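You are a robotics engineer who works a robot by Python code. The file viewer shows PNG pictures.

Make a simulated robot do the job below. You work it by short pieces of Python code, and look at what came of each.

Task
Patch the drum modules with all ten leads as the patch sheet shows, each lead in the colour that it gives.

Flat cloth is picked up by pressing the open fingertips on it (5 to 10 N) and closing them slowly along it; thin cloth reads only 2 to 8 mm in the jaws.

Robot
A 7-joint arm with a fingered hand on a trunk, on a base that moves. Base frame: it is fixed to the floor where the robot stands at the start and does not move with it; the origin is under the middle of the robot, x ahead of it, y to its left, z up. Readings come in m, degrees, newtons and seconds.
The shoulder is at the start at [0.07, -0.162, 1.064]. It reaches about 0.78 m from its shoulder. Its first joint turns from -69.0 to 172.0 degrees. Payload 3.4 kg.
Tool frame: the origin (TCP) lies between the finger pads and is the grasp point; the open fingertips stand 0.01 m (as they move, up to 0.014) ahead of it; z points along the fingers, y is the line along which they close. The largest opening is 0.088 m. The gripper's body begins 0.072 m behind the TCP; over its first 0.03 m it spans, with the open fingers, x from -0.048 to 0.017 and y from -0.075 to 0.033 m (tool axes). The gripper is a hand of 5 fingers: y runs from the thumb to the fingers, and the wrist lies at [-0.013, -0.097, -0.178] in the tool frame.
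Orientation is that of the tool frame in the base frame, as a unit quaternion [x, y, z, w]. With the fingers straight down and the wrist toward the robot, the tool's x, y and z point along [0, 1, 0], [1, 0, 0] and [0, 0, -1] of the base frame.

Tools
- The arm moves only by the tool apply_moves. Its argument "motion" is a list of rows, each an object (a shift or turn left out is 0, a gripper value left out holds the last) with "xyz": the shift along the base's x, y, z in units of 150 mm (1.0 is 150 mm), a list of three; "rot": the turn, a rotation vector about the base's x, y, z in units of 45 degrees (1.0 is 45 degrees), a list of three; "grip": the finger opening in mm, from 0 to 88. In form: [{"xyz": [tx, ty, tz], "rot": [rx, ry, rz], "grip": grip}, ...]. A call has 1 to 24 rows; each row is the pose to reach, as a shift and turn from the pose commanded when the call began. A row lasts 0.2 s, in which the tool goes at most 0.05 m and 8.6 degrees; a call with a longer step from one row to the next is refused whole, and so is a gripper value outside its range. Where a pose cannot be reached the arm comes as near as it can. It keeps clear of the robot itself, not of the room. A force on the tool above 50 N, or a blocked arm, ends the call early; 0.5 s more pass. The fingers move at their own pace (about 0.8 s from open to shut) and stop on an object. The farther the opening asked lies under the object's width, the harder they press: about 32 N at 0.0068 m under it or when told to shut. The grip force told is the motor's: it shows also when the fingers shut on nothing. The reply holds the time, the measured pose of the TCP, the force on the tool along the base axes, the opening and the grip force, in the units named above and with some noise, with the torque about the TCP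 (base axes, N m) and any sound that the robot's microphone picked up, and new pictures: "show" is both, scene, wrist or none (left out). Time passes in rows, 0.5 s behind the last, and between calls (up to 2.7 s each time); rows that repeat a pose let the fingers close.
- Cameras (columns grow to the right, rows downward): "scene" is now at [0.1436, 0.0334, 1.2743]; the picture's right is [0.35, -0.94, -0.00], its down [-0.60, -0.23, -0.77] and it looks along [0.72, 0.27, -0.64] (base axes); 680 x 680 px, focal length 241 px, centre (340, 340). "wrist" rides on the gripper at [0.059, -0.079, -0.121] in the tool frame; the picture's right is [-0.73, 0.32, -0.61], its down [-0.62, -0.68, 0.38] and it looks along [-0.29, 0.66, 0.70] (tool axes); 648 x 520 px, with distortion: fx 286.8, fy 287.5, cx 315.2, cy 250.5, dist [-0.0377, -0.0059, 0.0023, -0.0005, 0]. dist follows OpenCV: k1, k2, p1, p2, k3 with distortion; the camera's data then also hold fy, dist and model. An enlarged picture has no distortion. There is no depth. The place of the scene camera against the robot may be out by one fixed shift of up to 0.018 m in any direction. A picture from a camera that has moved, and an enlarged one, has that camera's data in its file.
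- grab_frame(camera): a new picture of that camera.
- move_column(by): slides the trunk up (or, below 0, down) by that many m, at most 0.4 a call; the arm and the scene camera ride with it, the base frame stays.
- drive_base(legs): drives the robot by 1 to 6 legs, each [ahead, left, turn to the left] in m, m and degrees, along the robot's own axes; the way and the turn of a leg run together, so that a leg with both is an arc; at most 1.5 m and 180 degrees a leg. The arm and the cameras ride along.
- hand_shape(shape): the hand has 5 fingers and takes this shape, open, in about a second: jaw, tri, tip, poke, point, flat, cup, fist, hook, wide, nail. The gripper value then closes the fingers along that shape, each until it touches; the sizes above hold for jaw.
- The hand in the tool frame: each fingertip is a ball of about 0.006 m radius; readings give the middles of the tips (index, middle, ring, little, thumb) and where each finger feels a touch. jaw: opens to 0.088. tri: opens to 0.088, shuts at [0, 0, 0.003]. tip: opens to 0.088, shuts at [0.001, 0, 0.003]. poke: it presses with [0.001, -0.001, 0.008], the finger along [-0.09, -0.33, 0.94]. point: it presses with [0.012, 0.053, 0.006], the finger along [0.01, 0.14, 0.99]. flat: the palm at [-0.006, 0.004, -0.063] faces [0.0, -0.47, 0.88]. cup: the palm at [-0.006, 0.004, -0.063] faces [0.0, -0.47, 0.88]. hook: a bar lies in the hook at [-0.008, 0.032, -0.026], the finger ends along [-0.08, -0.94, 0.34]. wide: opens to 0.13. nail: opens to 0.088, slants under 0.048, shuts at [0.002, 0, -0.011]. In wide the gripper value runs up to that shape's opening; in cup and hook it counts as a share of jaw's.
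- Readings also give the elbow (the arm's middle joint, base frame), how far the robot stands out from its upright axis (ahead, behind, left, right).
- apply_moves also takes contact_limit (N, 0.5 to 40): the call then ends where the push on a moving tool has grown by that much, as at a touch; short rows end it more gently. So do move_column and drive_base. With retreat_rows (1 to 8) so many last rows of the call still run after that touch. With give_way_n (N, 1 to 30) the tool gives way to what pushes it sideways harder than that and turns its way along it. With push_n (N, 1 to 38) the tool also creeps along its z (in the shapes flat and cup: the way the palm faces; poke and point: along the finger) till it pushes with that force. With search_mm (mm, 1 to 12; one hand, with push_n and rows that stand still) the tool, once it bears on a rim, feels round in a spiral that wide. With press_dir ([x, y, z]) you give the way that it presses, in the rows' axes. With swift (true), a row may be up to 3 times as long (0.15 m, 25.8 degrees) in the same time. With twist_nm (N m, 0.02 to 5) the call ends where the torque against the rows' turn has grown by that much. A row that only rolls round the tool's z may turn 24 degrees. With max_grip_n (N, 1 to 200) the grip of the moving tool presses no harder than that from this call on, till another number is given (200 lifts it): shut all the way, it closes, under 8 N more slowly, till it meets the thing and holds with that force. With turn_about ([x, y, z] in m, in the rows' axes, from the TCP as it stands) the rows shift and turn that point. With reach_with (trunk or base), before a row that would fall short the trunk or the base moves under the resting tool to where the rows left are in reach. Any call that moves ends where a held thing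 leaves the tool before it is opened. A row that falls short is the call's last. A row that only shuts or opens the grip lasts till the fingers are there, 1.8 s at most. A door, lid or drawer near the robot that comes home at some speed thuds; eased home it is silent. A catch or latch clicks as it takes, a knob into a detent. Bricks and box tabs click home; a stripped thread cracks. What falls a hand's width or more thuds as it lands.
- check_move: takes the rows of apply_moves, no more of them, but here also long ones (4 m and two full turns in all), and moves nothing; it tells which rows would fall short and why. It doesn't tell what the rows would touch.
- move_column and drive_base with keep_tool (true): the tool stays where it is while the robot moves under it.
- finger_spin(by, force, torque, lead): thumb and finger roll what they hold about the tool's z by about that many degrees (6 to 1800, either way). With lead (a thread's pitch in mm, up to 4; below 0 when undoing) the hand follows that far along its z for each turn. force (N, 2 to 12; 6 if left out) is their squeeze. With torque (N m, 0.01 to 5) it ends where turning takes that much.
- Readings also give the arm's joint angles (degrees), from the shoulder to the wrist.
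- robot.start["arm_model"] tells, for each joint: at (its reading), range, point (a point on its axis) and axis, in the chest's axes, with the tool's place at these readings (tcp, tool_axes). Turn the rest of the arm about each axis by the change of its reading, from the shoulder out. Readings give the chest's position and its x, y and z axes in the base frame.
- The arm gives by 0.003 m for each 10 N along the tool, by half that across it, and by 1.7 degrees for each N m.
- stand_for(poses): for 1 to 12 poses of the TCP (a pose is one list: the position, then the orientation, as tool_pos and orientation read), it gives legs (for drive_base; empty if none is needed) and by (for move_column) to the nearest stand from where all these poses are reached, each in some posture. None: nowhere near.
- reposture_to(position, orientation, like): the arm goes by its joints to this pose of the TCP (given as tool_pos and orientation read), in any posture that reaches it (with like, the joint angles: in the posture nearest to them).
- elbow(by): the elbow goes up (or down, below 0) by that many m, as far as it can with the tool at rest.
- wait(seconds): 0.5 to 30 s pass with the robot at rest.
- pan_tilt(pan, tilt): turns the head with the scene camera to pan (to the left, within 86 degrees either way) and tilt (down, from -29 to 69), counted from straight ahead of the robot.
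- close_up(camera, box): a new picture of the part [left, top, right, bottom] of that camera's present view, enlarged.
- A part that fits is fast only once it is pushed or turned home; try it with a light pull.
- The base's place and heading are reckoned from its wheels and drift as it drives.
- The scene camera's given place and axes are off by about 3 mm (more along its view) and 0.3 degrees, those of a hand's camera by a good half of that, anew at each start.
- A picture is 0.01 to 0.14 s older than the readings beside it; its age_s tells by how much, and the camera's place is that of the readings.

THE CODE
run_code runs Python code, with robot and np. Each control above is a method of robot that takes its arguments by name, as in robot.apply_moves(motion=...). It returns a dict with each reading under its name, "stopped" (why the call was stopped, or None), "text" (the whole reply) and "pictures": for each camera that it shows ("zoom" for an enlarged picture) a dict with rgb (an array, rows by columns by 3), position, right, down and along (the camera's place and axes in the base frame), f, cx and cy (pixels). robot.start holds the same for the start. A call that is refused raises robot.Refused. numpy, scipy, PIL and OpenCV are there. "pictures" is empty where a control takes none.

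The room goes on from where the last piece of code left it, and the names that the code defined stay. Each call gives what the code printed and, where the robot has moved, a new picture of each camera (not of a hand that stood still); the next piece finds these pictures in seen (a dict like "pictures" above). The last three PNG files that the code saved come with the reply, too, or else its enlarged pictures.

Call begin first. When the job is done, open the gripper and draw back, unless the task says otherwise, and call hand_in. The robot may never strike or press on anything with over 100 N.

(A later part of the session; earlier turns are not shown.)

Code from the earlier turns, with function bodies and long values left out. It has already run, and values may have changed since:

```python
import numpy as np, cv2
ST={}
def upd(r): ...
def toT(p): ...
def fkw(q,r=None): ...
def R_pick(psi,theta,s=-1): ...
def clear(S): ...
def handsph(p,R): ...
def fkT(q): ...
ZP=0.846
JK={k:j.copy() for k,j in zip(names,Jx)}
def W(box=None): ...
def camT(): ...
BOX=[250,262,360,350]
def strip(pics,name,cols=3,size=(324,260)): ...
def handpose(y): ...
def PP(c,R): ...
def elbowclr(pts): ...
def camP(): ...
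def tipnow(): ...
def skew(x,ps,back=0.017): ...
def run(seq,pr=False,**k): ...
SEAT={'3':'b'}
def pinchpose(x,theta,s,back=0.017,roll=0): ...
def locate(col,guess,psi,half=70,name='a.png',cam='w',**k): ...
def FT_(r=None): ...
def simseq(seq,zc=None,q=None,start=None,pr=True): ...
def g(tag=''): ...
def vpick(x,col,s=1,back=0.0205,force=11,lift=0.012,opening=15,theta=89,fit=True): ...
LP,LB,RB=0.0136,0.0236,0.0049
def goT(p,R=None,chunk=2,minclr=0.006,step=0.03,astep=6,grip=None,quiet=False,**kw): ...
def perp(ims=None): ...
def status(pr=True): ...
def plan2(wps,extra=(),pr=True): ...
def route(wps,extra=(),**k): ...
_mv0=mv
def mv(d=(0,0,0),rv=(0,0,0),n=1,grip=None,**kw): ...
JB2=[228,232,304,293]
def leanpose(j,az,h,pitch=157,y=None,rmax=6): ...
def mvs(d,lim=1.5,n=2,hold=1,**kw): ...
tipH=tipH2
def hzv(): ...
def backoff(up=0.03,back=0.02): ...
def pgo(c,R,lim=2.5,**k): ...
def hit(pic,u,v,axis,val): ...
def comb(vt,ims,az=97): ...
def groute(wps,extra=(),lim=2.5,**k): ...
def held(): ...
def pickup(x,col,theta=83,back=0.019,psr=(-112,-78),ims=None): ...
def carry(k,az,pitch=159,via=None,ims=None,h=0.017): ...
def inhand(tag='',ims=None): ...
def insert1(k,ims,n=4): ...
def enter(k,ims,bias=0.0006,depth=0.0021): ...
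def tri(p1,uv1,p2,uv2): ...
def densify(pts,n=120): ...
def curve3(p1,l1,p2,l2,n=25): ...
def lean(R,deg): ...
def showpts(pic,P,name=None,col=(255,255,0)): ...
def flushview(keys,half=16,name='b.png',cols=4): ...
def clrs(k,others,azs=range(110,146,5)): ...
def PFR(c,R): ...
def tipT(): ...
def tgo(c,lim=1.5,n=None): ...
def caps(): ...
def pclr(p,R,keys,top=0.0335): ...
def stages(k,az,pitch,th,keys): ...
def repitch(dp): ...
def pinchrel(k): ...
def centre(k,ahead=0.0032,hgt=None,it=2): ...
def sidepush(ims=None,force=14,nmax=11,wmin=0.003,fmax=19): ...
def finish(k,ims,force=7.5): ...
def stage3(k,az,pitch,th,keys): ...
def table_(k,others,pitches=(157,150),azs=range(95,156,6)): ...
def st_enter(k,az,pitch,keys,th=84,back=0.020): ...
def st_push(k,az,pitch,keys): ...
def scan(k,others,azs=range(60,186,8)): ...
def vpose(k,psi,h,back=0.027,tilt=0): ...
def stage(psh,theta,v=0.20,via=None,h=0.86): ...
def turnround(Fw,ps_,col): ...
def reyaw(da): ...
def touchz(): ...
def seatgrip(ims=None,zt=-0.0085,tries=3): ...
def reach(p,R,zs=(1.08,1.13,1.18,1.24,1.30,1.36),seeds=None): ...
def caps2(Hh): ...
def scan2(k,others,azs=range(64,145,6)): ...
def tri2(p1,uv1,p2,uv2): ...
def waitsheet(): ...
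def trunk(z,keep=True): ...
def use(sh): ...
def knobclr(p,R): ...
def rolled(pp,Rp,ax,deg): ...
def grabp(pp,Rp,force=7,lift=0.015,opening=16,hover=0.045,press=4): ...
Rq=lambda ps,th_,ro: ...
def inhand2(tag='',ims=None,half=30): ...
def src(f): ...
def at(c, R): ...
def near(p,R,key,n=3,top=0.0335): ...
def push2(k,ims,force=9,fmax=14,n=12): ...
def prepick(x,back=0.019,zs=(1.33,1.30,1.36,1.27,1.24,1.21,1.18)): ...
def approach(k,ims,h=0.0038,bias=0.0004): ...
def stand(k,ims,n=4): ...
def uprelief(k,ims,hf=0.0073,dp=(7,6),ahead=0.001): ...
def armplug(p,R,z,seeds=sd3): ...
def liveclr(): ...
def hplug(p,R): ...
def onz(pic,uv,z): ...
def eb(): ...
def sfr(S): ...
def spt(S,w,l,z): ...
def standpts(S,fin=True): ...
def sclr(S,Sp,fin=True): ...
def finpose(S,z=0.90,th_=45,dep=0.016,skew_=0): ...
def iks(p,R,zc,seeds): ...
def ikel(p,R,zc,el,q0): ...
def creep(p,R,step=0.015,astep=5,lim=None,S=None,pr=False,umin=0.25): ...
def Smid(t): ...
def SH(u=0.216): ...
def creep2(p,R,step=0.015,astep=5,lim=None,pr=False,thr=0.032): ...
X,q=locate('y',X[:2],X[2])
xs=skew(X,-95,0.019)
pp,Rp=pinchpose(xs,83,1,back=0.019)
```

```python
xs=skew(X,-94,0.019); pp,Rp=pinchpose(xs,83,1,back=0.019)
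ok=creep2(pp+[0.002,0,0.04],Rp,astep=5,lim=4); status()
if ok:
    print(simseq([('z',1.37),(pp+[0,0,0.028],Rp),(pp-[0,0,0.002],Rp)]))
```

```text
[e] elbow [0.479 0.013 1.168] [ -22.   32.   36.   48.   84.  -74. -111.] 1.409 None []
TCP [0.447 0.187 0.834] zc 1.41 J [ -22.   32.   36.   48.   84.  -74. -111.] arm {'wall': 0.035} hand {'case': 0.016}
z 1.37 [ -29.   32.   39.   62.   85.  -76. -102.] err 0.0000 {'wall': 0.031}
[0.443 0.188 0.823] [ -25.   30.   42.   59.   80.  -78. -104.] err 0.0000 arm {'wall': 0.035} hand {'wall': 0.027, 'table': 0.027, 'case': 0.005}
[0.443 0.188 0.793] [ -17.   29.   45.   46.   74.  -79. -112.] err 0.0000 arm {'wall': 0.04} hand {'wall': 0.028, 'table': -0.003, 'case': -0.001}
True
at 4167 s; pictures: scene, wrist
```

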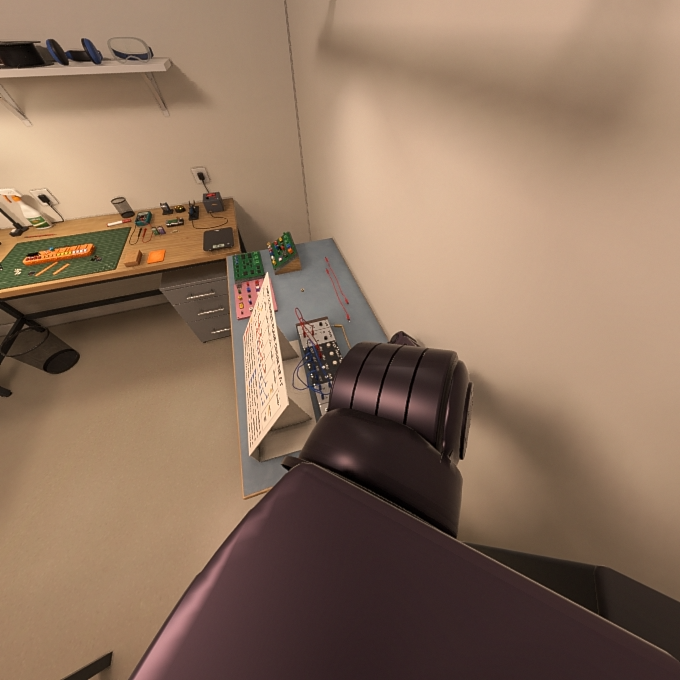

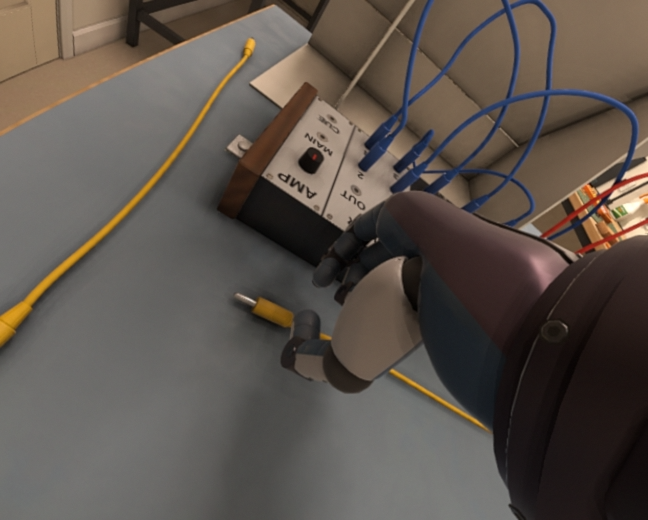

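```python
trunk(1.375); eb(); status()
route([(pp+[0,0,0.028],Rp)],extra=[(pp-[0,0,0.004],Rp)])
vpick(xs,'y',back=0.019,force=6,theta=83); eb(); status()
```

```text
elbow [ 0.499 -0.009  1.144] [ -28.   32.   38.   61.   85.  -76. -103.] 1.377 None []
TCP [0.446 0.187 0.835] zc 1.38 J [ -28.   32.   38.   61.   85.  -76. -103.] arm {'wall': 0.031} hand {'case': 0.015}
plan2 ['.'] margin 0.037 t 0.6
TCP [0.442 0.189 0.82 ] zc 1.37 J [ -24.   30.   42.   57.   79.  -78. -105.] arm {'wall': 0.04} hand {'case': 0.002}
TCP [0.444 0.188 0.821] zc 1.37 J [ -24.   29.   42.   58.   79.  -78. -104.] arm {'wall': 0.041} hand {'case': 0.003}
down: err mm [-2.1 -0.  -0. ] F [-0.7, -1.4, 5.4]
lift w 4.7 N 5.8 Fz -0.7 tips [  3.4   6.2 -10.2] [  3.3 -10.1 -11.4] t [ 2.6  3.3 -9.9] [  3.6  -6.6 -11.6]
in hand [-83.1  -5.   18.7  -3.1  -1.3] off [-0.4  0.   3. ] 202
elbow [0.494 0.008 1.141] [ -25.   35.   30.   52.   91.  -71. -108.] 1.374 None []
TCP [0.444 0.186 0.806] zc 1.37 J [ -25.   35.   30.   52.   91.  -71. -108.] arm {'wall': 0.035} hand {'table': 0.01, 'case': 0.0}
at 4180 s; pictures: scene, wrist, pick.png
```

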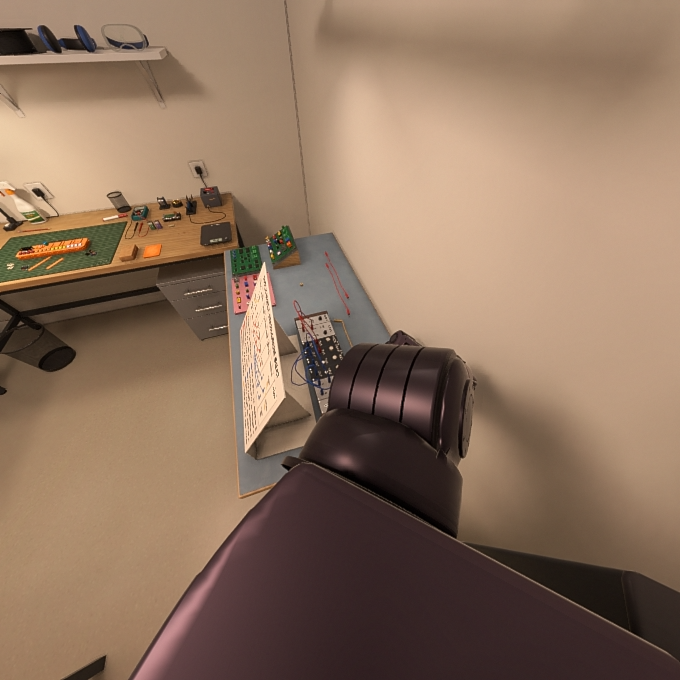

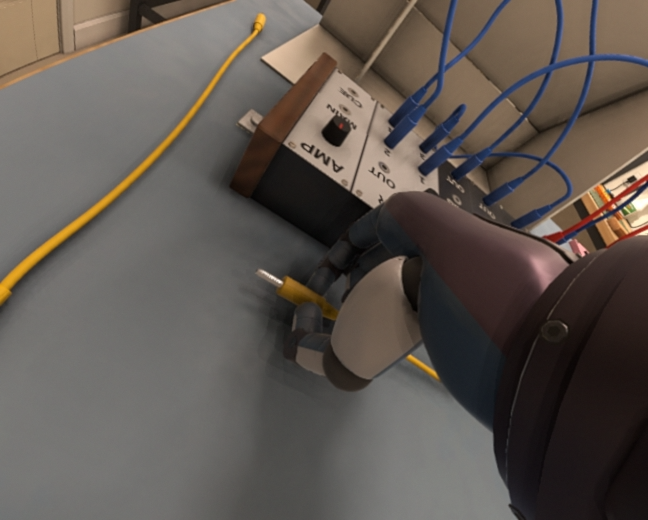

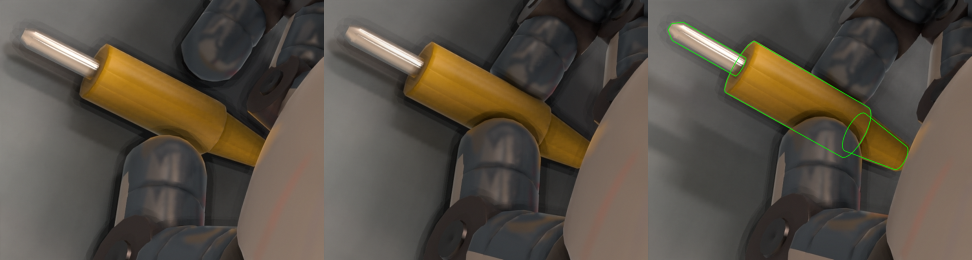

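```python
ims=[]; c0=camP(); ps=-94
route([PP(c0+[0,0,0.012],R_pick(ps,90,1)),PP([0.42,c0[1]+0.01,0.885],R_pick(max(ps,-95),108,1))],step=0.02,astep=5); held(); inhand('a',ims); eb()
scan2('IN',[],azs=range(110,141,6)); scan2('COUT',[],azs=range(110,141,4))
j=JK['IN']
for az in (124,128,132):
    print(az,reach(*leanpose(j,az,0.004,157)),reach(*PP([j[0],j[1],ZP+0.035],R_pick(az-180,135,1))))
strip(ims,'a.png')
```

```text
plan2 ['.', '.'] margin 0.031 t 1.3
TCP [0.421 0.201 0.875] zc 1.37 J [ -28.   10.   58.   90.   69.  -74. -110.] arm {} hand {}
a hand [-84.5  -4.3  18.8  -2.4  -2. ] q 267 grip 0.0042 6.2
elbow [ 0.455 -0.1    1.1  ] [ -28.   10.   58.   90.   69.  -74. -110.] 1.374 None []
IN []
  e20 157 110:A=1 116:A=3 122:A=6 128:A=8 134:A=9 140:A=10
  e28 157 110:A=2 116:A=4 122:A=6 128:A=7 134:A=8 140:A=9
  push150 110:A=8 116:A=11 122:A=13 128:A=16 134:A=18 140:A=20
  push135 110:A=5 116:A=7 122:A=10 128:A=12 134:A=15 140:A=17
COUT []
  e20 157 110:C=-4 114:C=-2 118:C=-0 122:C=2 126:A=2 130:A=0 134:A=-1 138:A=-3
  e28 157 110:C=2 114:C=3 118:C=4 122:C=6 126:A=7 130:A=5 134:A=4 138:A=2
  push150 110:C=-4 114:C=-3 118:C=-1 122:C=2 126:A=2 130:A=0 134:A=-1 138:A=-3
  push135 110:C=1 114:C=0 118:C=1 122:C=3 126:C=5 130:A=5 134:A=3 138:A=1
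124 [(1.08, 0.052, 57, -74), (1.13, 0.07, 49, -81), (1.18, 0.073, 35, -80)] [(1.08, 0.055, 54, -81), (1.13, 0.07, 49, -81), (1.18, 0.086, 40, -81)]
128 [(1.08, 0.059, 50, -80), (1.13, 0.064, 41, -81)] [(1.08, 0.058, 48, -81), (1.13, 0.072, 42, -81), (1.18, 0.084, 30, -81)]
132 [(1.08, 0.056, 42, -81)] [(1.08, 0.068, 42, -81), (1.13, 0.082, 34, -81)]
at 4189 s; pictures: scene, wrist, a.png
```

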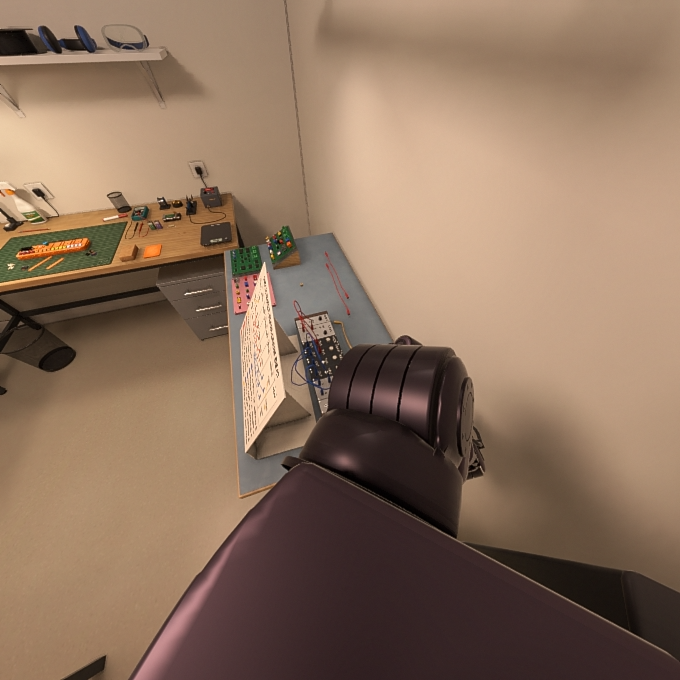

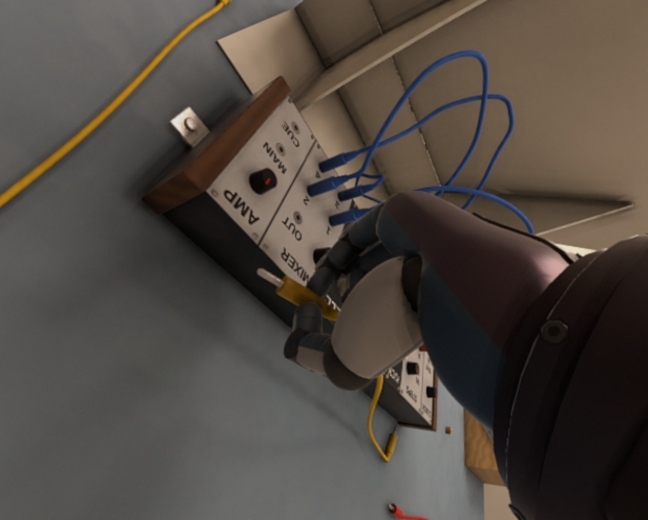

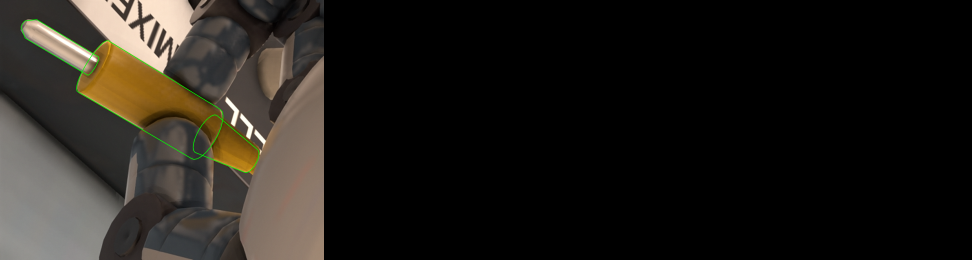

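```python
az=126; j=JK['IN']
w1=PP([0.43,0.28,0.915],R_pick(-78,130,1)); w2=PP([0.425,0.36,0.915],R_pick(-66,142,1)); w3=PP([j[0]+0.06,j[1]-0.025,0.915],R_pick(az-186,148,1))
for seq in ([w1,('z',1.26),w2,('z',1.14),w3,('z',1.085)],):
    print(simseq(seq+[leanpose(j,az,0.012,157)]),ST['marg'])
s=plan2([w1,w2,w3],extra=[leanpose(j,az,0.012,157)])
```

```text
[0.428 0.288 0.908] [ -19.   19.   64.   76.   78.  -78. -142.] err 0.0000 arm {'wall': 0.038} hand {'wall': 0.026}
z 1.26 [ -29.   23.   67.   98.   85.  -81. -120.] err 0.0000 {'wall': 0.034}
[0.421 0.369 0.91 ] [ -21.   37.   60.   71.   96.  -81. -146.] err 0.0000 arm {'wall': 0.019} hand {'wall': 0.007}
z 1.14 [ -32.   45.   68.   87.  104.  -81. -127.] err 0.0000 {'wall': 0.005}
[0.401 0.443 0.911] [ -19.   58.   53.   61.  111.  -81. -146.] err 0.0000 arm {'wall': 0.008} hand {'wall': 0.008}
z 1.085 [ -25.   62.   59.   66.  114.  -81. -139.] err 0.0000 {'wall': 0.014}
[0.334 0.473 0.887] [  -4.   62.   36.   54.  122.  -79. -153.] err 0.0000 arm {'wall': 0.02} hand {'wall': 0.019}
False 0.008
at 4189 s; pictures: none, as the robot has not moved
```

```python
w1=PP([0.41,0.28,0.915],R_pick(-82,130,1)); w2=PP([0.40,0.36,0.915],R_pick(-72,142,1)); w3=PP([j[0]+0.04,j[1]-0.025,0.915],R_pick(az-188,148,1))
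for seq in ([w1,('z',1.28),w2,('z',1.17),w3,('z',1.09)],):
    print(simseq(seq+[leanpose(j,az,0.012,157)]),ST['marg'])
s=plan2([w1,w2,w3],extra=[leanpose(j,az,0.012,157)])
```

```text
[0.408 0.288 0.908] [ -21.   17.   59.   81.   78.  -71. -135.] err 0.0000 arm {} hand {}
z 1.28 [ -27.   19.   64.  100.   79.  -77. -117.] err 0.0000 {'wall': 0.057}
[0.396 0.369 0.91 ] [ -14.   29.   62.   78.   84.  -79. -141.] err 0.0000 arm {'wall': 0.052} hand {}
z 1.17 [ -22.   36.   66.   93.   90.  -81. -122.] err 0.0000 {'wall': 0.042}
[0.382 0.443 0.911] [ -11.   51.   52.   64.  101.  -81. -144.] err 0.0000 arm {'wall': 0.042} hand {}
z 1.09 [ -17.   57.   58.   72.  105.  -81. -132.] err 0.0000 {'wall': 0.032}
[0.334 0.473 0.887] [  -1.   60.   38.   54.  117.  -81. -152.] err 0.0000 arm {'wall': 0.037} hand {}
True 0.037
plan2 ['.', ('z', 1.23), '.', ('z', 1.16), '.'] margin 0.04 t 6.0
at 4189 s; pictures: none, as the robot has not moved
```

```python
run([w1,('z',1.28)],step=0.02,astep=5,contact_limit=3); held(); eb()
run([w2,('z',1.17)],step=0.02,astep=5,contact_limit=3); held(); eb()
```

```text
TCP [0.409 0.286 0.908] zc 1.28 J [ -24.   17.   66.  101.   76.  -81. -118.] arm {} hand {}
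elbow [ 0.461 -0.06   1.013] [ -24.   17.   66.  101.   76.  -81. -118.] 1.28 None []
TCP [0.396 0.369 0.91 ] zc 1.17 J [ -22.   36.   66.   94.   90.  -81. -122.] arm {'wall': 0.043} hand {}
elbow [0.5   0.021 0.945] [ -22.   36.   66.   94.   90.  -81. -122.] 1.169 None []
at 4208 s; pictures: scene, wrist
```

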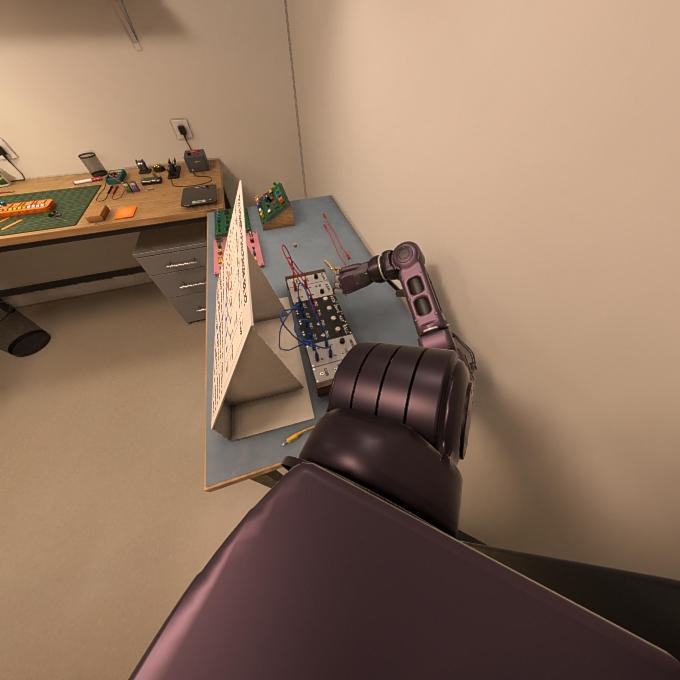

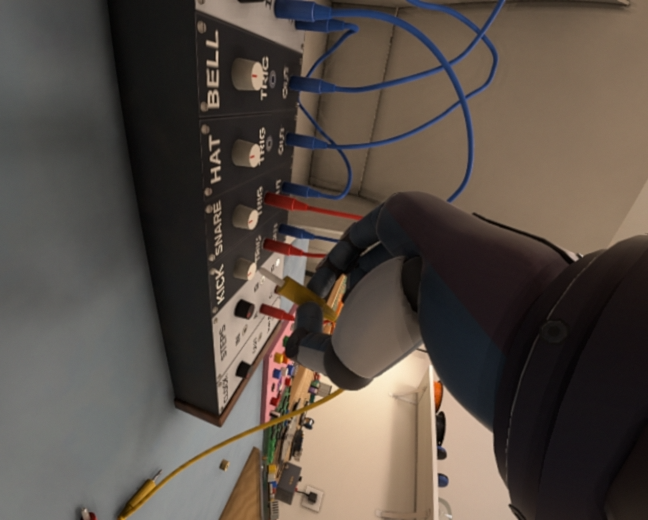

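```python
run([w3,('z',1.09)],step=0.02,astep=5,contact_limit=3); held(); eb()
ims=[]; inhand('',None)
wp=leanpose(j,az,0.012,157); print(knobclr(*wp) if 'knobclr' in globals() else '',{k:round(v,4) for k,v in pclr(*wp,list(SEAT)).items() if v<0.02})
run([wp],step=0.012,astep=4,contact_limit=2); held(); ST.pop('reg',None); inhand2('',ims); ims.append(W(JB2)); strip(ims,'a.png')
```

```text
TCP [0.382 0.443 0.911] zc 1.09 J [ -18.   57.   58.   73.  106.  -81. -132.] arm {'wall': 0.029} hand {}
elbow [0.515 0.109 0.949] [ -18.   57.   58.   73.  106.  -81. -132.] 1.091 None []
 hand [-84.9  -1.4  18.5  -3.8  -2.1] q 208 grip 0.0038 5.8
0.023776589697372973 {'A': np.float64(0.0112)}
TCP [0.334 0.471 0.888] zc 1.09 J [  -4.   60.   40.   59.  116.  -79. -151.] arm {} hand {}
 hand [-85.8  -2.6  18.4  -3.2  -2.2] q 223 grip 0.0041 6.0
   refined [-86.2  -3.   18.5  -3.1  -2.3] 392
at 4228 s; pictures: scene, wrist, a.png
```

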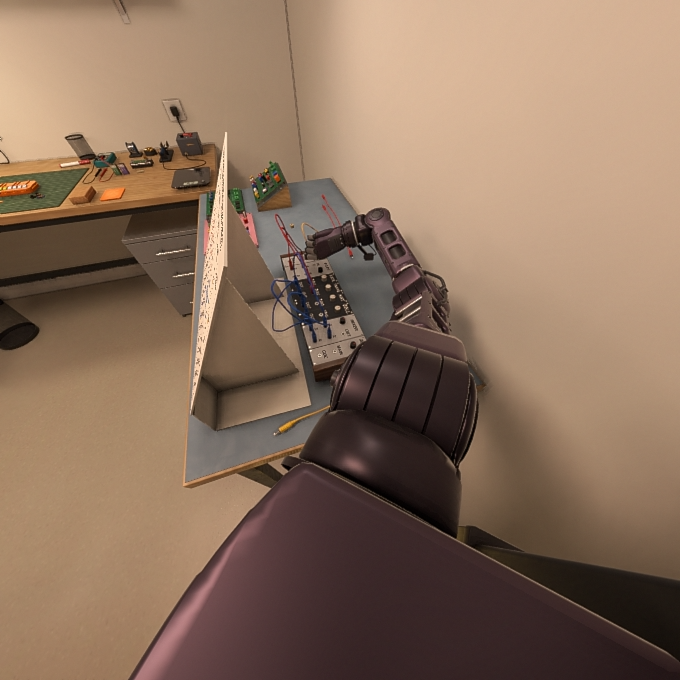

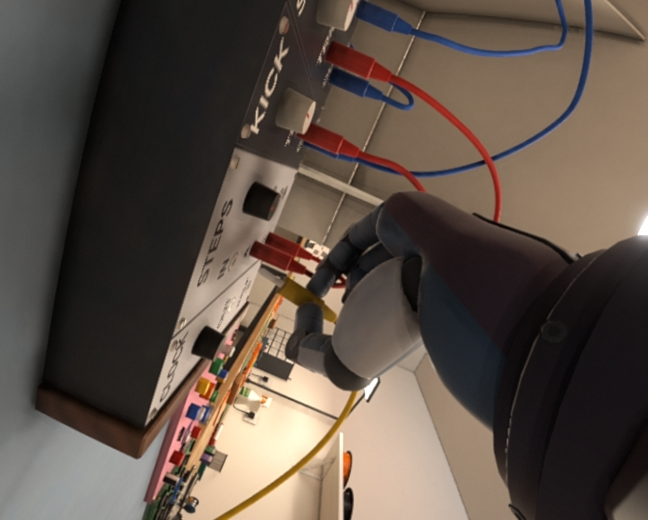

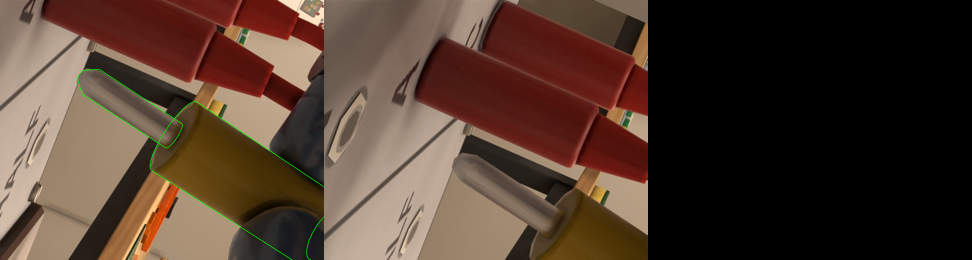

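```python
ims=[]; e=approach('IN',ims); ims.append(W(JB2)); strip(ims,'a.png')
```

```text
tip [ 1.4 -2.3 12.9] depth -2.1 side 1.6 n 4 reg [ 0.9 -1.   0. ] axis [ 12.4 -14.9] camz 33
[-0.5  0.   0.3] None
 hand [-85.7  -2.7  18.4  -3.4  -2.1] q 218 grip 0.0041 6.0
   refined [-86.   -2.9  18.4  -3.3  -2.2] 381
tip [-1.4  1.3  3.4] depth 1.8 side -0.8 n 2 reg [ 0.9 -1.   0. ] axis [ 12.3 -14.6] camz 24
at 4229 s; pictures: scene, wrist, a.png
```

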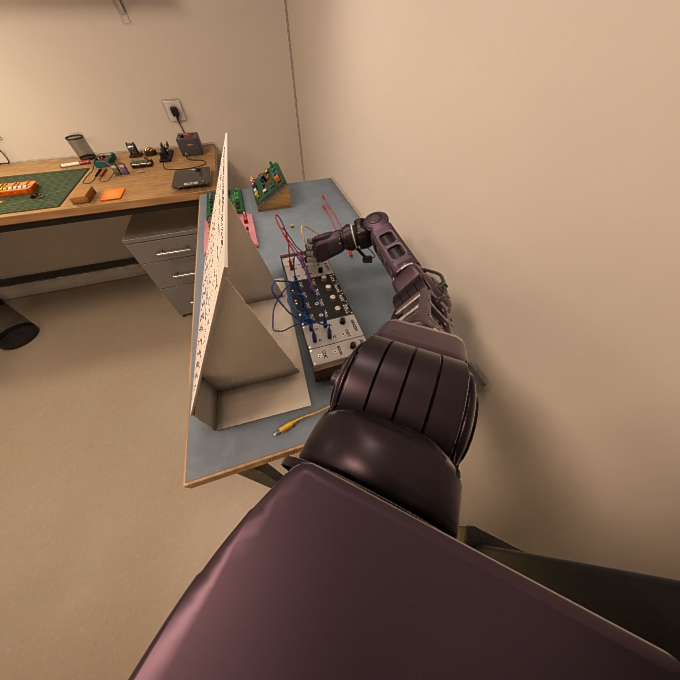

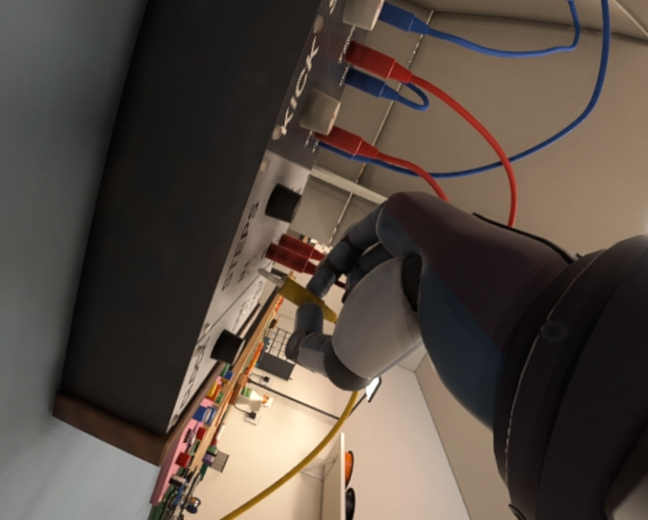

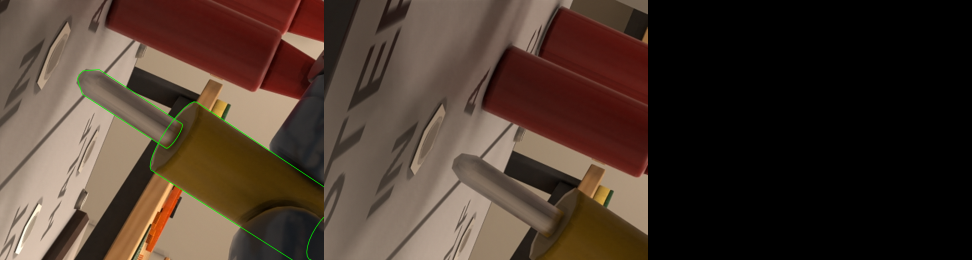

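```python
ims=[]; e=enter('IN',ims,bias=0.0004); strip(ims,'a.png')
```

```text
tip [-1.4  1.3  3.4] depth 1.7 side -0.8 n 2 reg [ 0.9 -1.   0. ] axis [ 12.3 -14.6] camz 24
tip [ 0.2 -0.6  3.1] depth -0.4 side 0.5 n 2 reg [ 0.9 -1.   0. ] axis [ 12.4 -14.7] camz 23
1.3 [-0.6, -1.0, -0.9] None 0.0041 | 2.6 [-0.7, 0.1, 0.5] None 0.0041 | 3.9 [0.4, 0.5, -1.4] None 0.0039 | 5.2 [-0.6, 0.1, -0.1] None 0.0036 | 
 hand [-85.8  -1.6  18.5  -3.4  -2.3] q 206 grip 0.0036 6.0
tip [-2.3 -0.2 -1.1]
at 4233 s; pictures: scene, wrist, a.png
```

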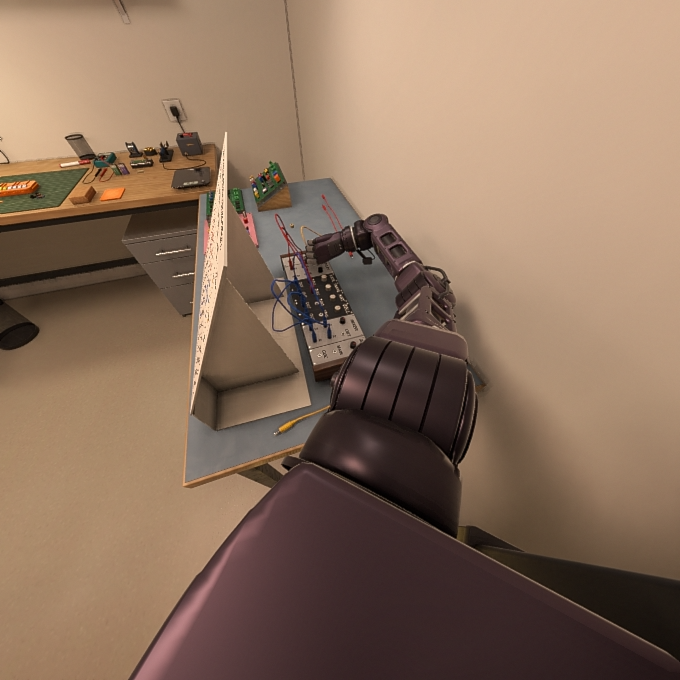

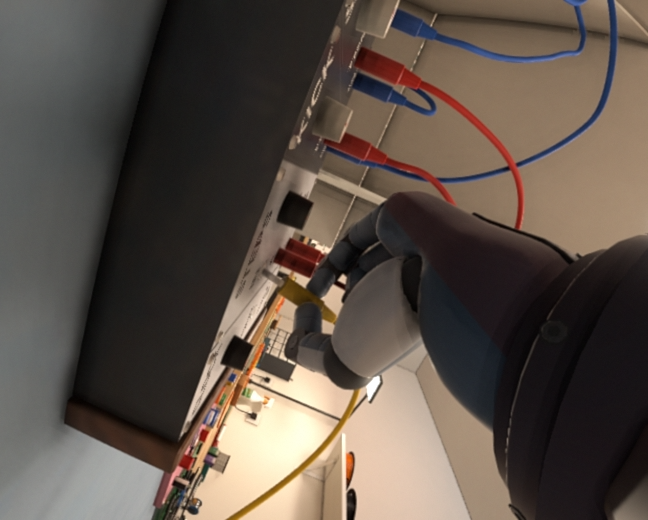

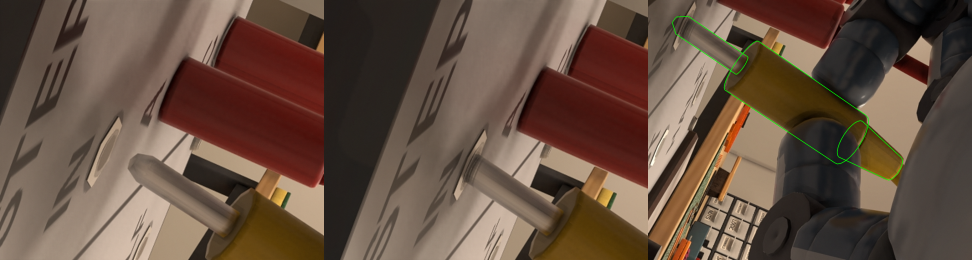

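```python
ims=[]; stand('IN',ims); strip(ims,'a.png'); eb()
```

```text
draw [ 6.8 -9.3  0. ]
[-0.8  0.6  1.4] 0.0042 | [1.1 0.8 1.4] 0.0042 | [ 0.1 -0.1  0.7] 0.0044 | [-0.8  0.6  1.3] 0.0039 |  hand [-58.9   2.4  18.5  -4.9  -1.8] q 183 grip 0.0039 6.1
[-6.   1.3 -1.6] [-7.6  4. ]
 w 3.9 N 6.1 Fz 1.3 tips [  2.9   5.6 -10.5] [  2.1 -10.7 -11.1] t [ 1.4  2.  -8. ] [ 2.  -7.5 -7.7]
[-0.3  1.4  1.9] 0.004 [] | [ 0.9 -0.6  2.6] 0.004 [] | [-0.1 -0.3  2.5] 0.004 [] | [0.  0.  2.3] 0.004 [] | 
elbow [0.498 0.129 0.952] [ -11.   60.   37.   58.  124.  -75. -156.] 1.088 None []
at 4239 s; pictures: scene, wrist, a.png
```

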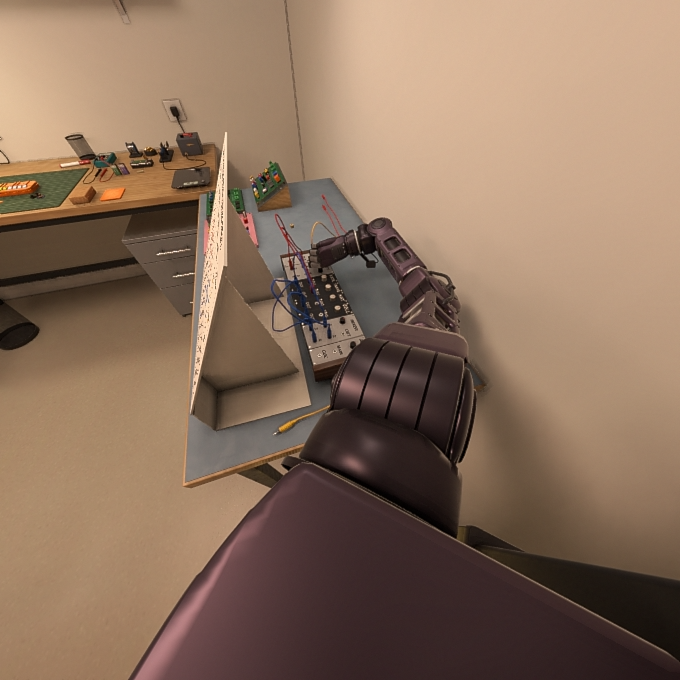

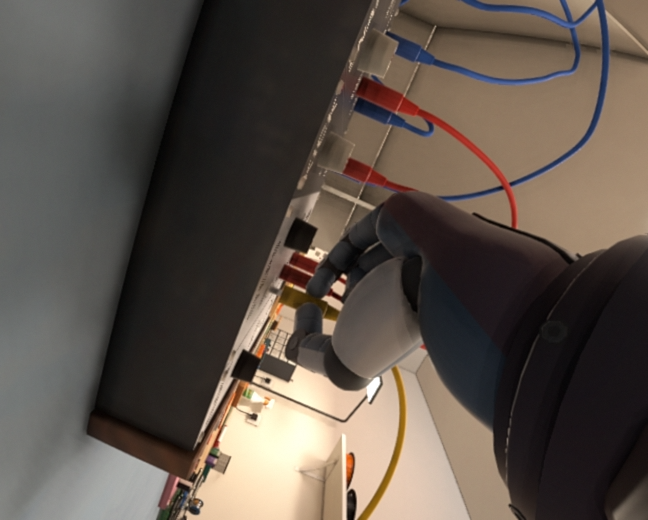

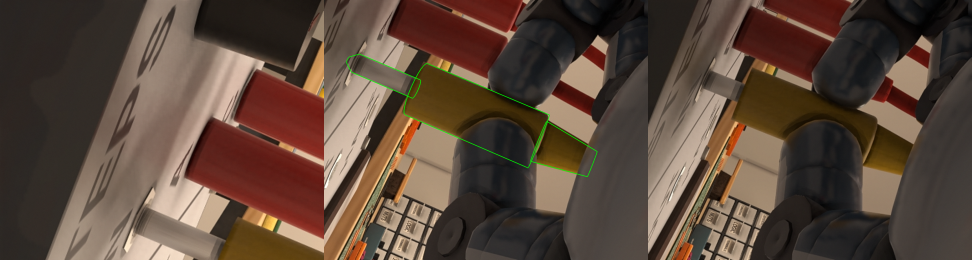

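```python
jc=JK['COUT']
for a_,p_ in ((122,136),(124,136),(126,136),(124,140),(124,132)):
    wp=PP([jc[0],jc[1],ZP+0.027],R_pick(a_-180,p_,1)); print(a_,p_,reach(*wp,zs=(1.06,1.08,1.10,1.12)),{k:round(v,4) for k,v in pclr(*wp,list(SEAT)).items() if v<0.015})
ims=[]; o=uprelief('IN',ims,dp=(7,7,7)); ims.append(W(BOX)); strip(ims,'a.png')
```

```text
122 136 [(1.06, 0.083, 41, -76), (1.08, 0.082, 39, -76), (1.1, 0.081, 36, -76), (1.12, 0.078, 32, -77)] {'C': np.float64(0.0039), 'A': np.float64(0.0096)}
124 136 [(1.06, 0.08, 37, -81), (1.08, 0.079, 35, -81), (1.1, 0.077, 31, -81), (1.12, 0.072, 26, -81)] {'C': np.float64(0.0045), 'A': np.float64(0.0087)}
126 136 [(1.06, 0.079, 32, -81), (1.08, 0.077, 29, -81), (1.1, 0.072, 24, -81), (1.12, 0.064, 16, -81)] {'C': np.float64(0.0053), 'A': np.float64(0.0077)}
124 140 [(1.06, 0.083, 41, -76), (1.08, 0.082, 39, -76), (1.1, 0.081, 35, -76), (1.12, 0.078, 31, -77)] {'C': np.float64(0.0041), 'A': np.float64(0.0068)}
124 132 [(1.06, 0.078, 32, -81), (1.08, 0.075, 29, -81), (1.1, 0.071, 25, -81), (1.12, 0.063, 16, -81)] {'C': np.float64(0.005), 'A': np.float64(0.0105)}
pitch 149.61430547127912
pitch 142.58754303543768
pitch 135.64506923083675
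n 4 jack ahead 3.7 side -6.1 pinch height 27.9
n 5 jack ahead 1.3 side 0.1 pinch height 34.5
n 5 jack ahead 1.3 side 0.0 pinch height 34.3
 hand [-37.    4.7  28.5  -2.    0.5] q 159 grip 0.0111 0.0
outward offset mm 1.5 back 27.9
TCP [0.341 0.467 0.875] zc 1.09 J [  -6.   76.   16.   52.  128.  -77. -141.] arm {'wall': 0.049} hand {}
at 4250 s; pictures: scene, wrist, a.png
```

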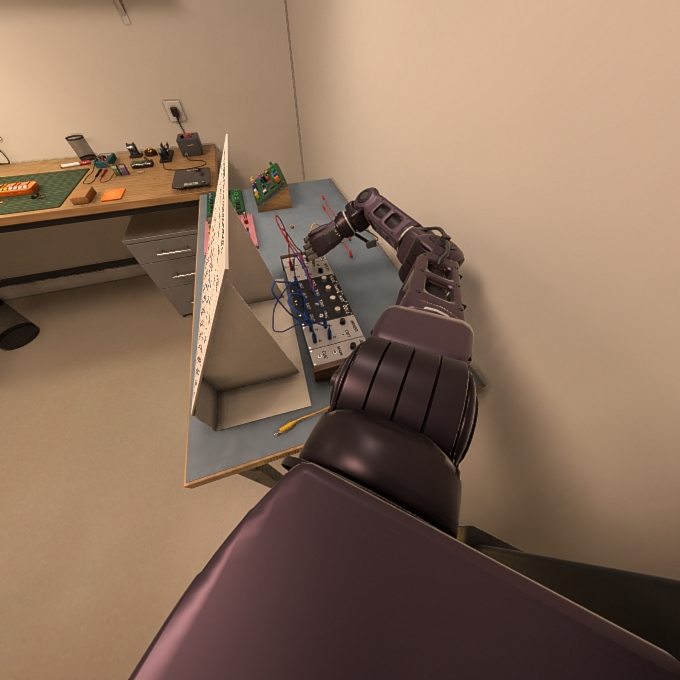

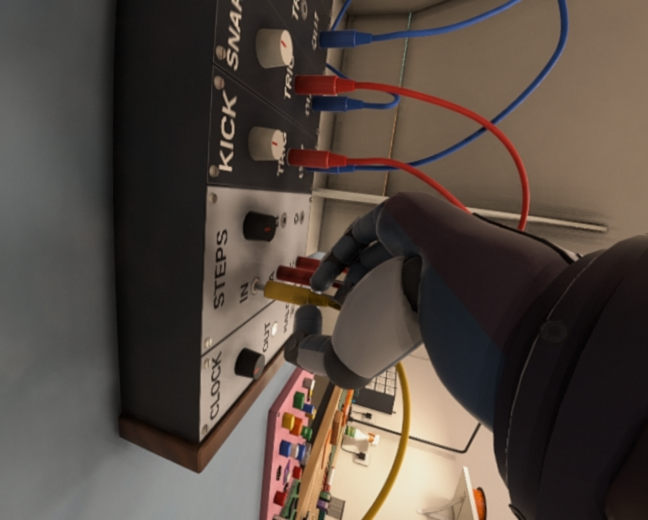

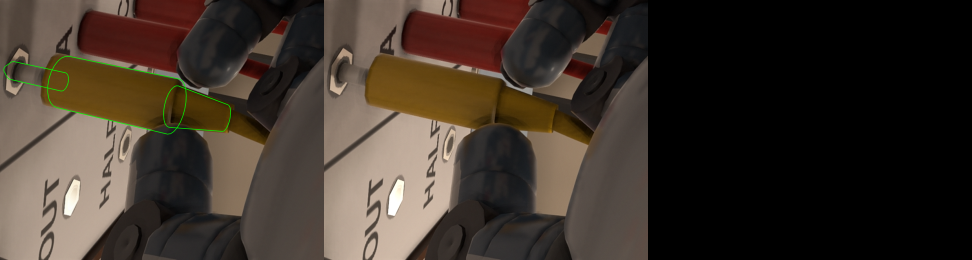

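```python
ims=[]; mvs(hzv()*0.0032,lim=0); pinchrel('IN'); o=perp(ims)
r=mv(grip=0,n=6,max_grip_n=4); g('4N'); ims.append(W(BOX)); strip(ims,'a.png')
```

```text
n 5 jack ahead -3.3 side -0.0 pinch height 33.5
 hand [-36.5   6.8  29.3   1.4   0.1] q 153 grip 0.011 0.0
outward offset mm -1.4 back 28.6
4N w 4.6 N 3.7 Fz 1.6 tips [  3.3   8.8 -10.7] [  1.7  -9.5 -11. ] t [ 5.1  3.5 -8.6] [  4.1  -4.3 -10. ]
at 4255 s; pictures: scene, wrist, a.png
```

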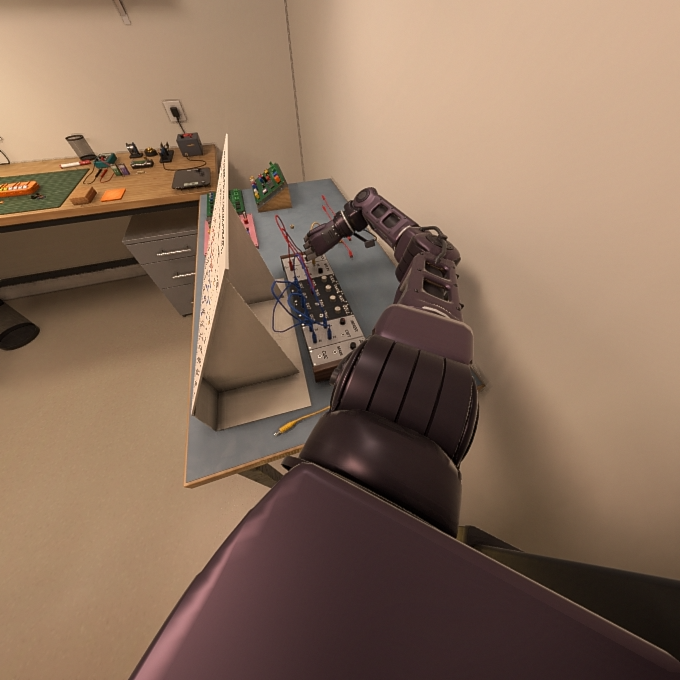

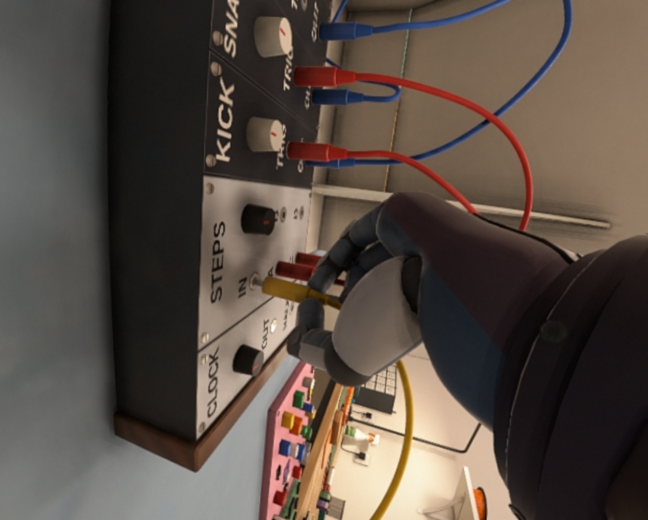

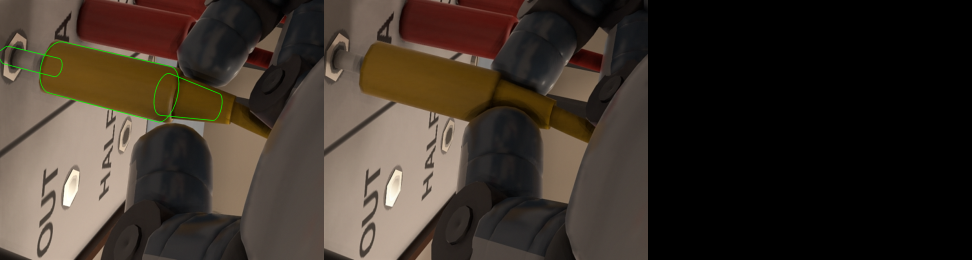

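```python
ims=[]; r=mv(grip=0,n=5,max_grip_n=7.5); g('7.5')
r=mv(-hzv()*0.004,n=3); g('back'); 
r=mv([0,0,0.006],n=3); g('up'); print(FT_().round(1)); r=mv([0,0,0.008],n=3); g('up'); held()
ST['y']=np.array([-45,0,0.027,0,-0.001]); inhand2('',ims); ims.append(W(BOX)); strip(ims,'a.png'); tp,aw=tipnow(); print(tp.round(4),np.degrees(aw[:2]).round(1))
```

```text
7.5 w 4.5 N 7.9 Fz 1.5 tips [  3.3   8.8 -10.7] [  2.2  -8.3 -12.1] t [ 5.2  4.  -8. ] [ 5.2 -3.5 -9.5]
back w 4.3 N 7.2 Fz 1.8 tips [  3.3   8.8 -10.7] [  2.2  -8.3 -12.1] t [ 5.6  3.5 -6.8] [ 4.4 -3.5 -8.8]
up w 2.9 N 7.1 Fz -2.8 tips [  3.1   5.6 -10.7] [  2.6  -7.1 -12.4] t [  4.6   3.2 -11.3] [  3.7  -3.  -12.7]
[-0.2  0.7 -2.8]
up w 2.2 N 7.7 Fz 0.2 tips [  3.1   5.6 -10.7] [  2.   -6.9 -10.8] t [  5.4   2.5 -11.6] [  5.1  -2.9 -11.7]
 hand [-46.2  -3.7  32.3   2.8   0.3] q 152 grip 0.0022 7.7
   refined [-47.3  -4.4  32.2   2.8   0.2] 301
[0.3508 0.4562 0.8479] [3.6 0.5]
at 4260 s; pictures: scene, wrist, a.png
```

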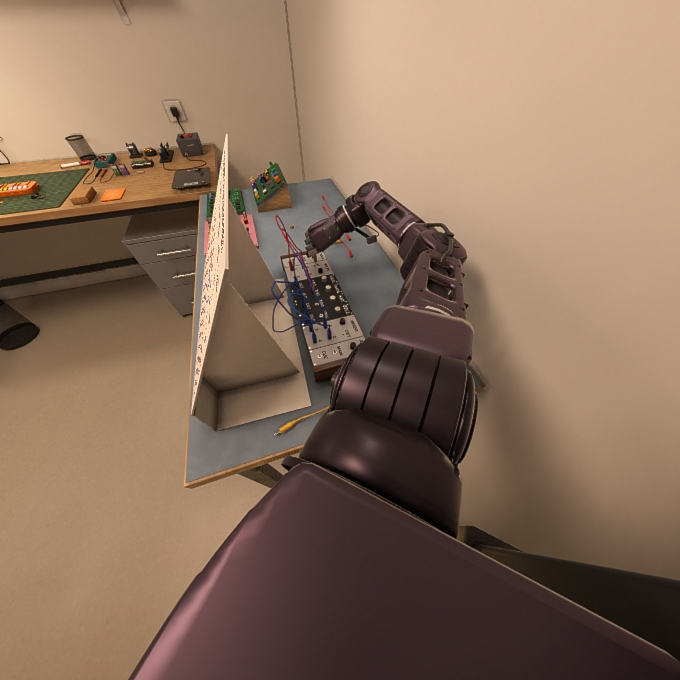

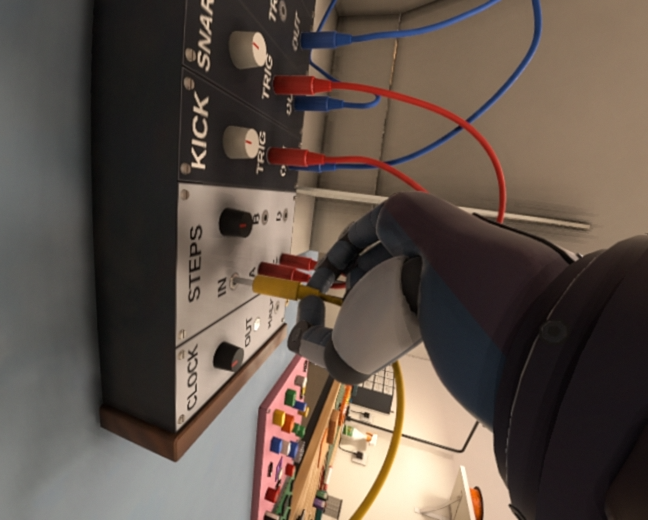

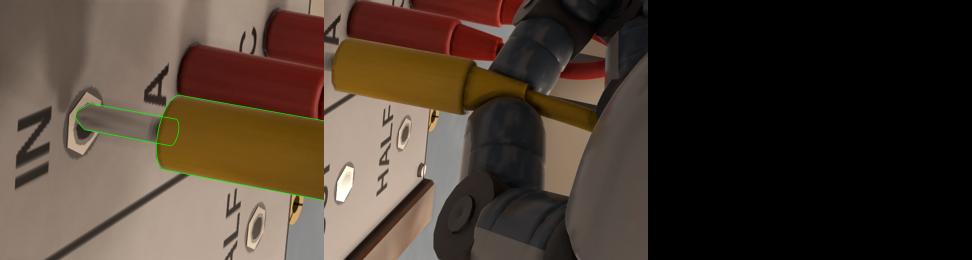

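```python
def vertpose(k,az,pitch,h):
    F,a=handpose(ST['y']); R=R_pick(az-180,pitch,1); return np.array([*JK[k],ZP+h])-R.apply(F+a*LP),R
p0,R0=camT(); print(np.degrees(np.arctan2(hzv()[1],hzv()[0])))
wp=vertpose('COUT',124,136,0.010)
for t in (0,0.25,0.5,0.75,1):
    p=p0+[0,0,0.008]+t*(wp[0]-p0-[0,0,0.008]); print(t,{k:round(float(v),4) for k,v in pclr(p,wp[1],list(SEAT)).items() if v<0.02})
print(simseq([(p0+[0,0,0.008],R0),wp,vertpose('COUT',124,136,-0.007),PP([*JK['COUT'],ZP+0.026],wp[1])]))
```

```text
126.2417397034093
0 {}
0.25 {'A': 0.0166}
0.5 {'A': 0.0163}
0.75 {}
1 {}
[0.341 0.465 0.895] [  -8.   77.   20.   54.  128.  -77. -138.] err 0.0000 arm {'wall': 0.045} hand {}
[0.304 0.508 0.895] [  38.   71.  -14.   38.  116.  -81. -140.] err 0.0000 arm {} hand {}
[0.304 0.508 0.878] [  37.   70.  -14.   36.  116.  -80. -142.] err 0.0000 arm {} hand {}
[0.309 0.506 0.866] [  36.   69.  -14.   34.  117.  -80. -144.] err 0.0000 arm {} hand {'case': 0.019}
True
at 4260 s; pictures: none, as the robot has not moved
```

```python
for q in ([38,71,-14,38,116,-81,-140],[36,69,-14,34,117,-80,-144]):
    print(np.array([toT(x) for x in fkw(q)[2]]).round(3)[2:])
for az_ in (120,122):
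    simseq([(p0+[0,0,0.008],R0),vertpose('COUT',az_,136,0.010),PP([*JK['COUT'],ZP+0.026],R_pick(az_-180,136,1))])
```

```text
[[0.356 0.005 1.069]
 [0.441 0.201 1.025]
 [0.461 0.286 1.016]
 [0.451 0.463 1.025]
 [0.406 0.471 0.995]]
[[0.355 0.005 1.066]
 [0.436 0.2   1.014]
 [0.459 0.284 0.998]
 [0.456 0.461 0.994]
 [0.411 0.469 0.963]]
[0.341 0.465 0.895] [  -8.   77.   20.   54.  128.  -77. -138.] err 0.0000 arm {'wall': 0.045} hand {}
[0.305 0.508 0.895] [  28.   74.  -10.   46.  120.  -74. -135.] err 0.0000 arm {} hand {}
[0.31  0.507 0.866] [  26.   72.  -10.   43.  121.  -73. -139.] err 0.0000 arm {} hand {'case': 0.019}
[0.341 0.465 0.895] [  -8.   77.   20.   54.  128.  -77. -138.] err 0.0000 arm {'wall': 0.045} hand {}
[0.304 0.508 0.895] [  33.   73.  -12.   42.  118.  -77. -137.] err 0.0000 arm {} hand {}
[0.309 0.507 0.866] [  31.   71.  -12.   39.  119.  -77. -142.] err 0.0000 arm {} hand {'case': 0.019}
at 4260 s; pictures: none, as the robot has not moved
```

```python
ims=[]; r=mv([0,0,0.008],n=3); g('up')
wp=vertpose('COUT',123,136,0.010)
goT(*wp,step=0.01,astep=3,quiet=True,contact_limit=2); g('there'); eb()
ST.pop('reg',None); inhand2('',ims); ims.append(W(JB2)); print(tipH('COUT')[0]); strip(ims,'a.png')
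```

```text
up w 2.2 N 7.7 Fz 0.7 tips [  3.1   5.6 -10.7] [  2.   -6.9 -10.8] t [  4.8   3.2 -12. ] [  4.2  -2.8 -12. ]
there w 2.2 N 7.4 Fz 0.0 tips [  3.1   5.6 -10.7] [  2.   -6.9 -10.8] t [  4.7   2.9 -11.4] [  4.6  -3.6 -11.6]
elbow [0.445 0.199 1.025] [  37.   72.  -16.   40.  118.  -79. -138.] 1.088 None []
 hand [-45.8  -2.7  32.9   2.6   0.3] q 150 grip 0.0022 7.4
   refined [-45.   -2.3  32.8   3.1   0.1] 298
tip [-1.6  1.   7.3] depth 1.9 side -0.2 n 5 reg [ 0.7 -0.8 -0.4] axis [1.2 1.6] camz 88
[-0.0016  0.001   0.0073]
at 4266 s; pictures: scene, wrist, a.png
```

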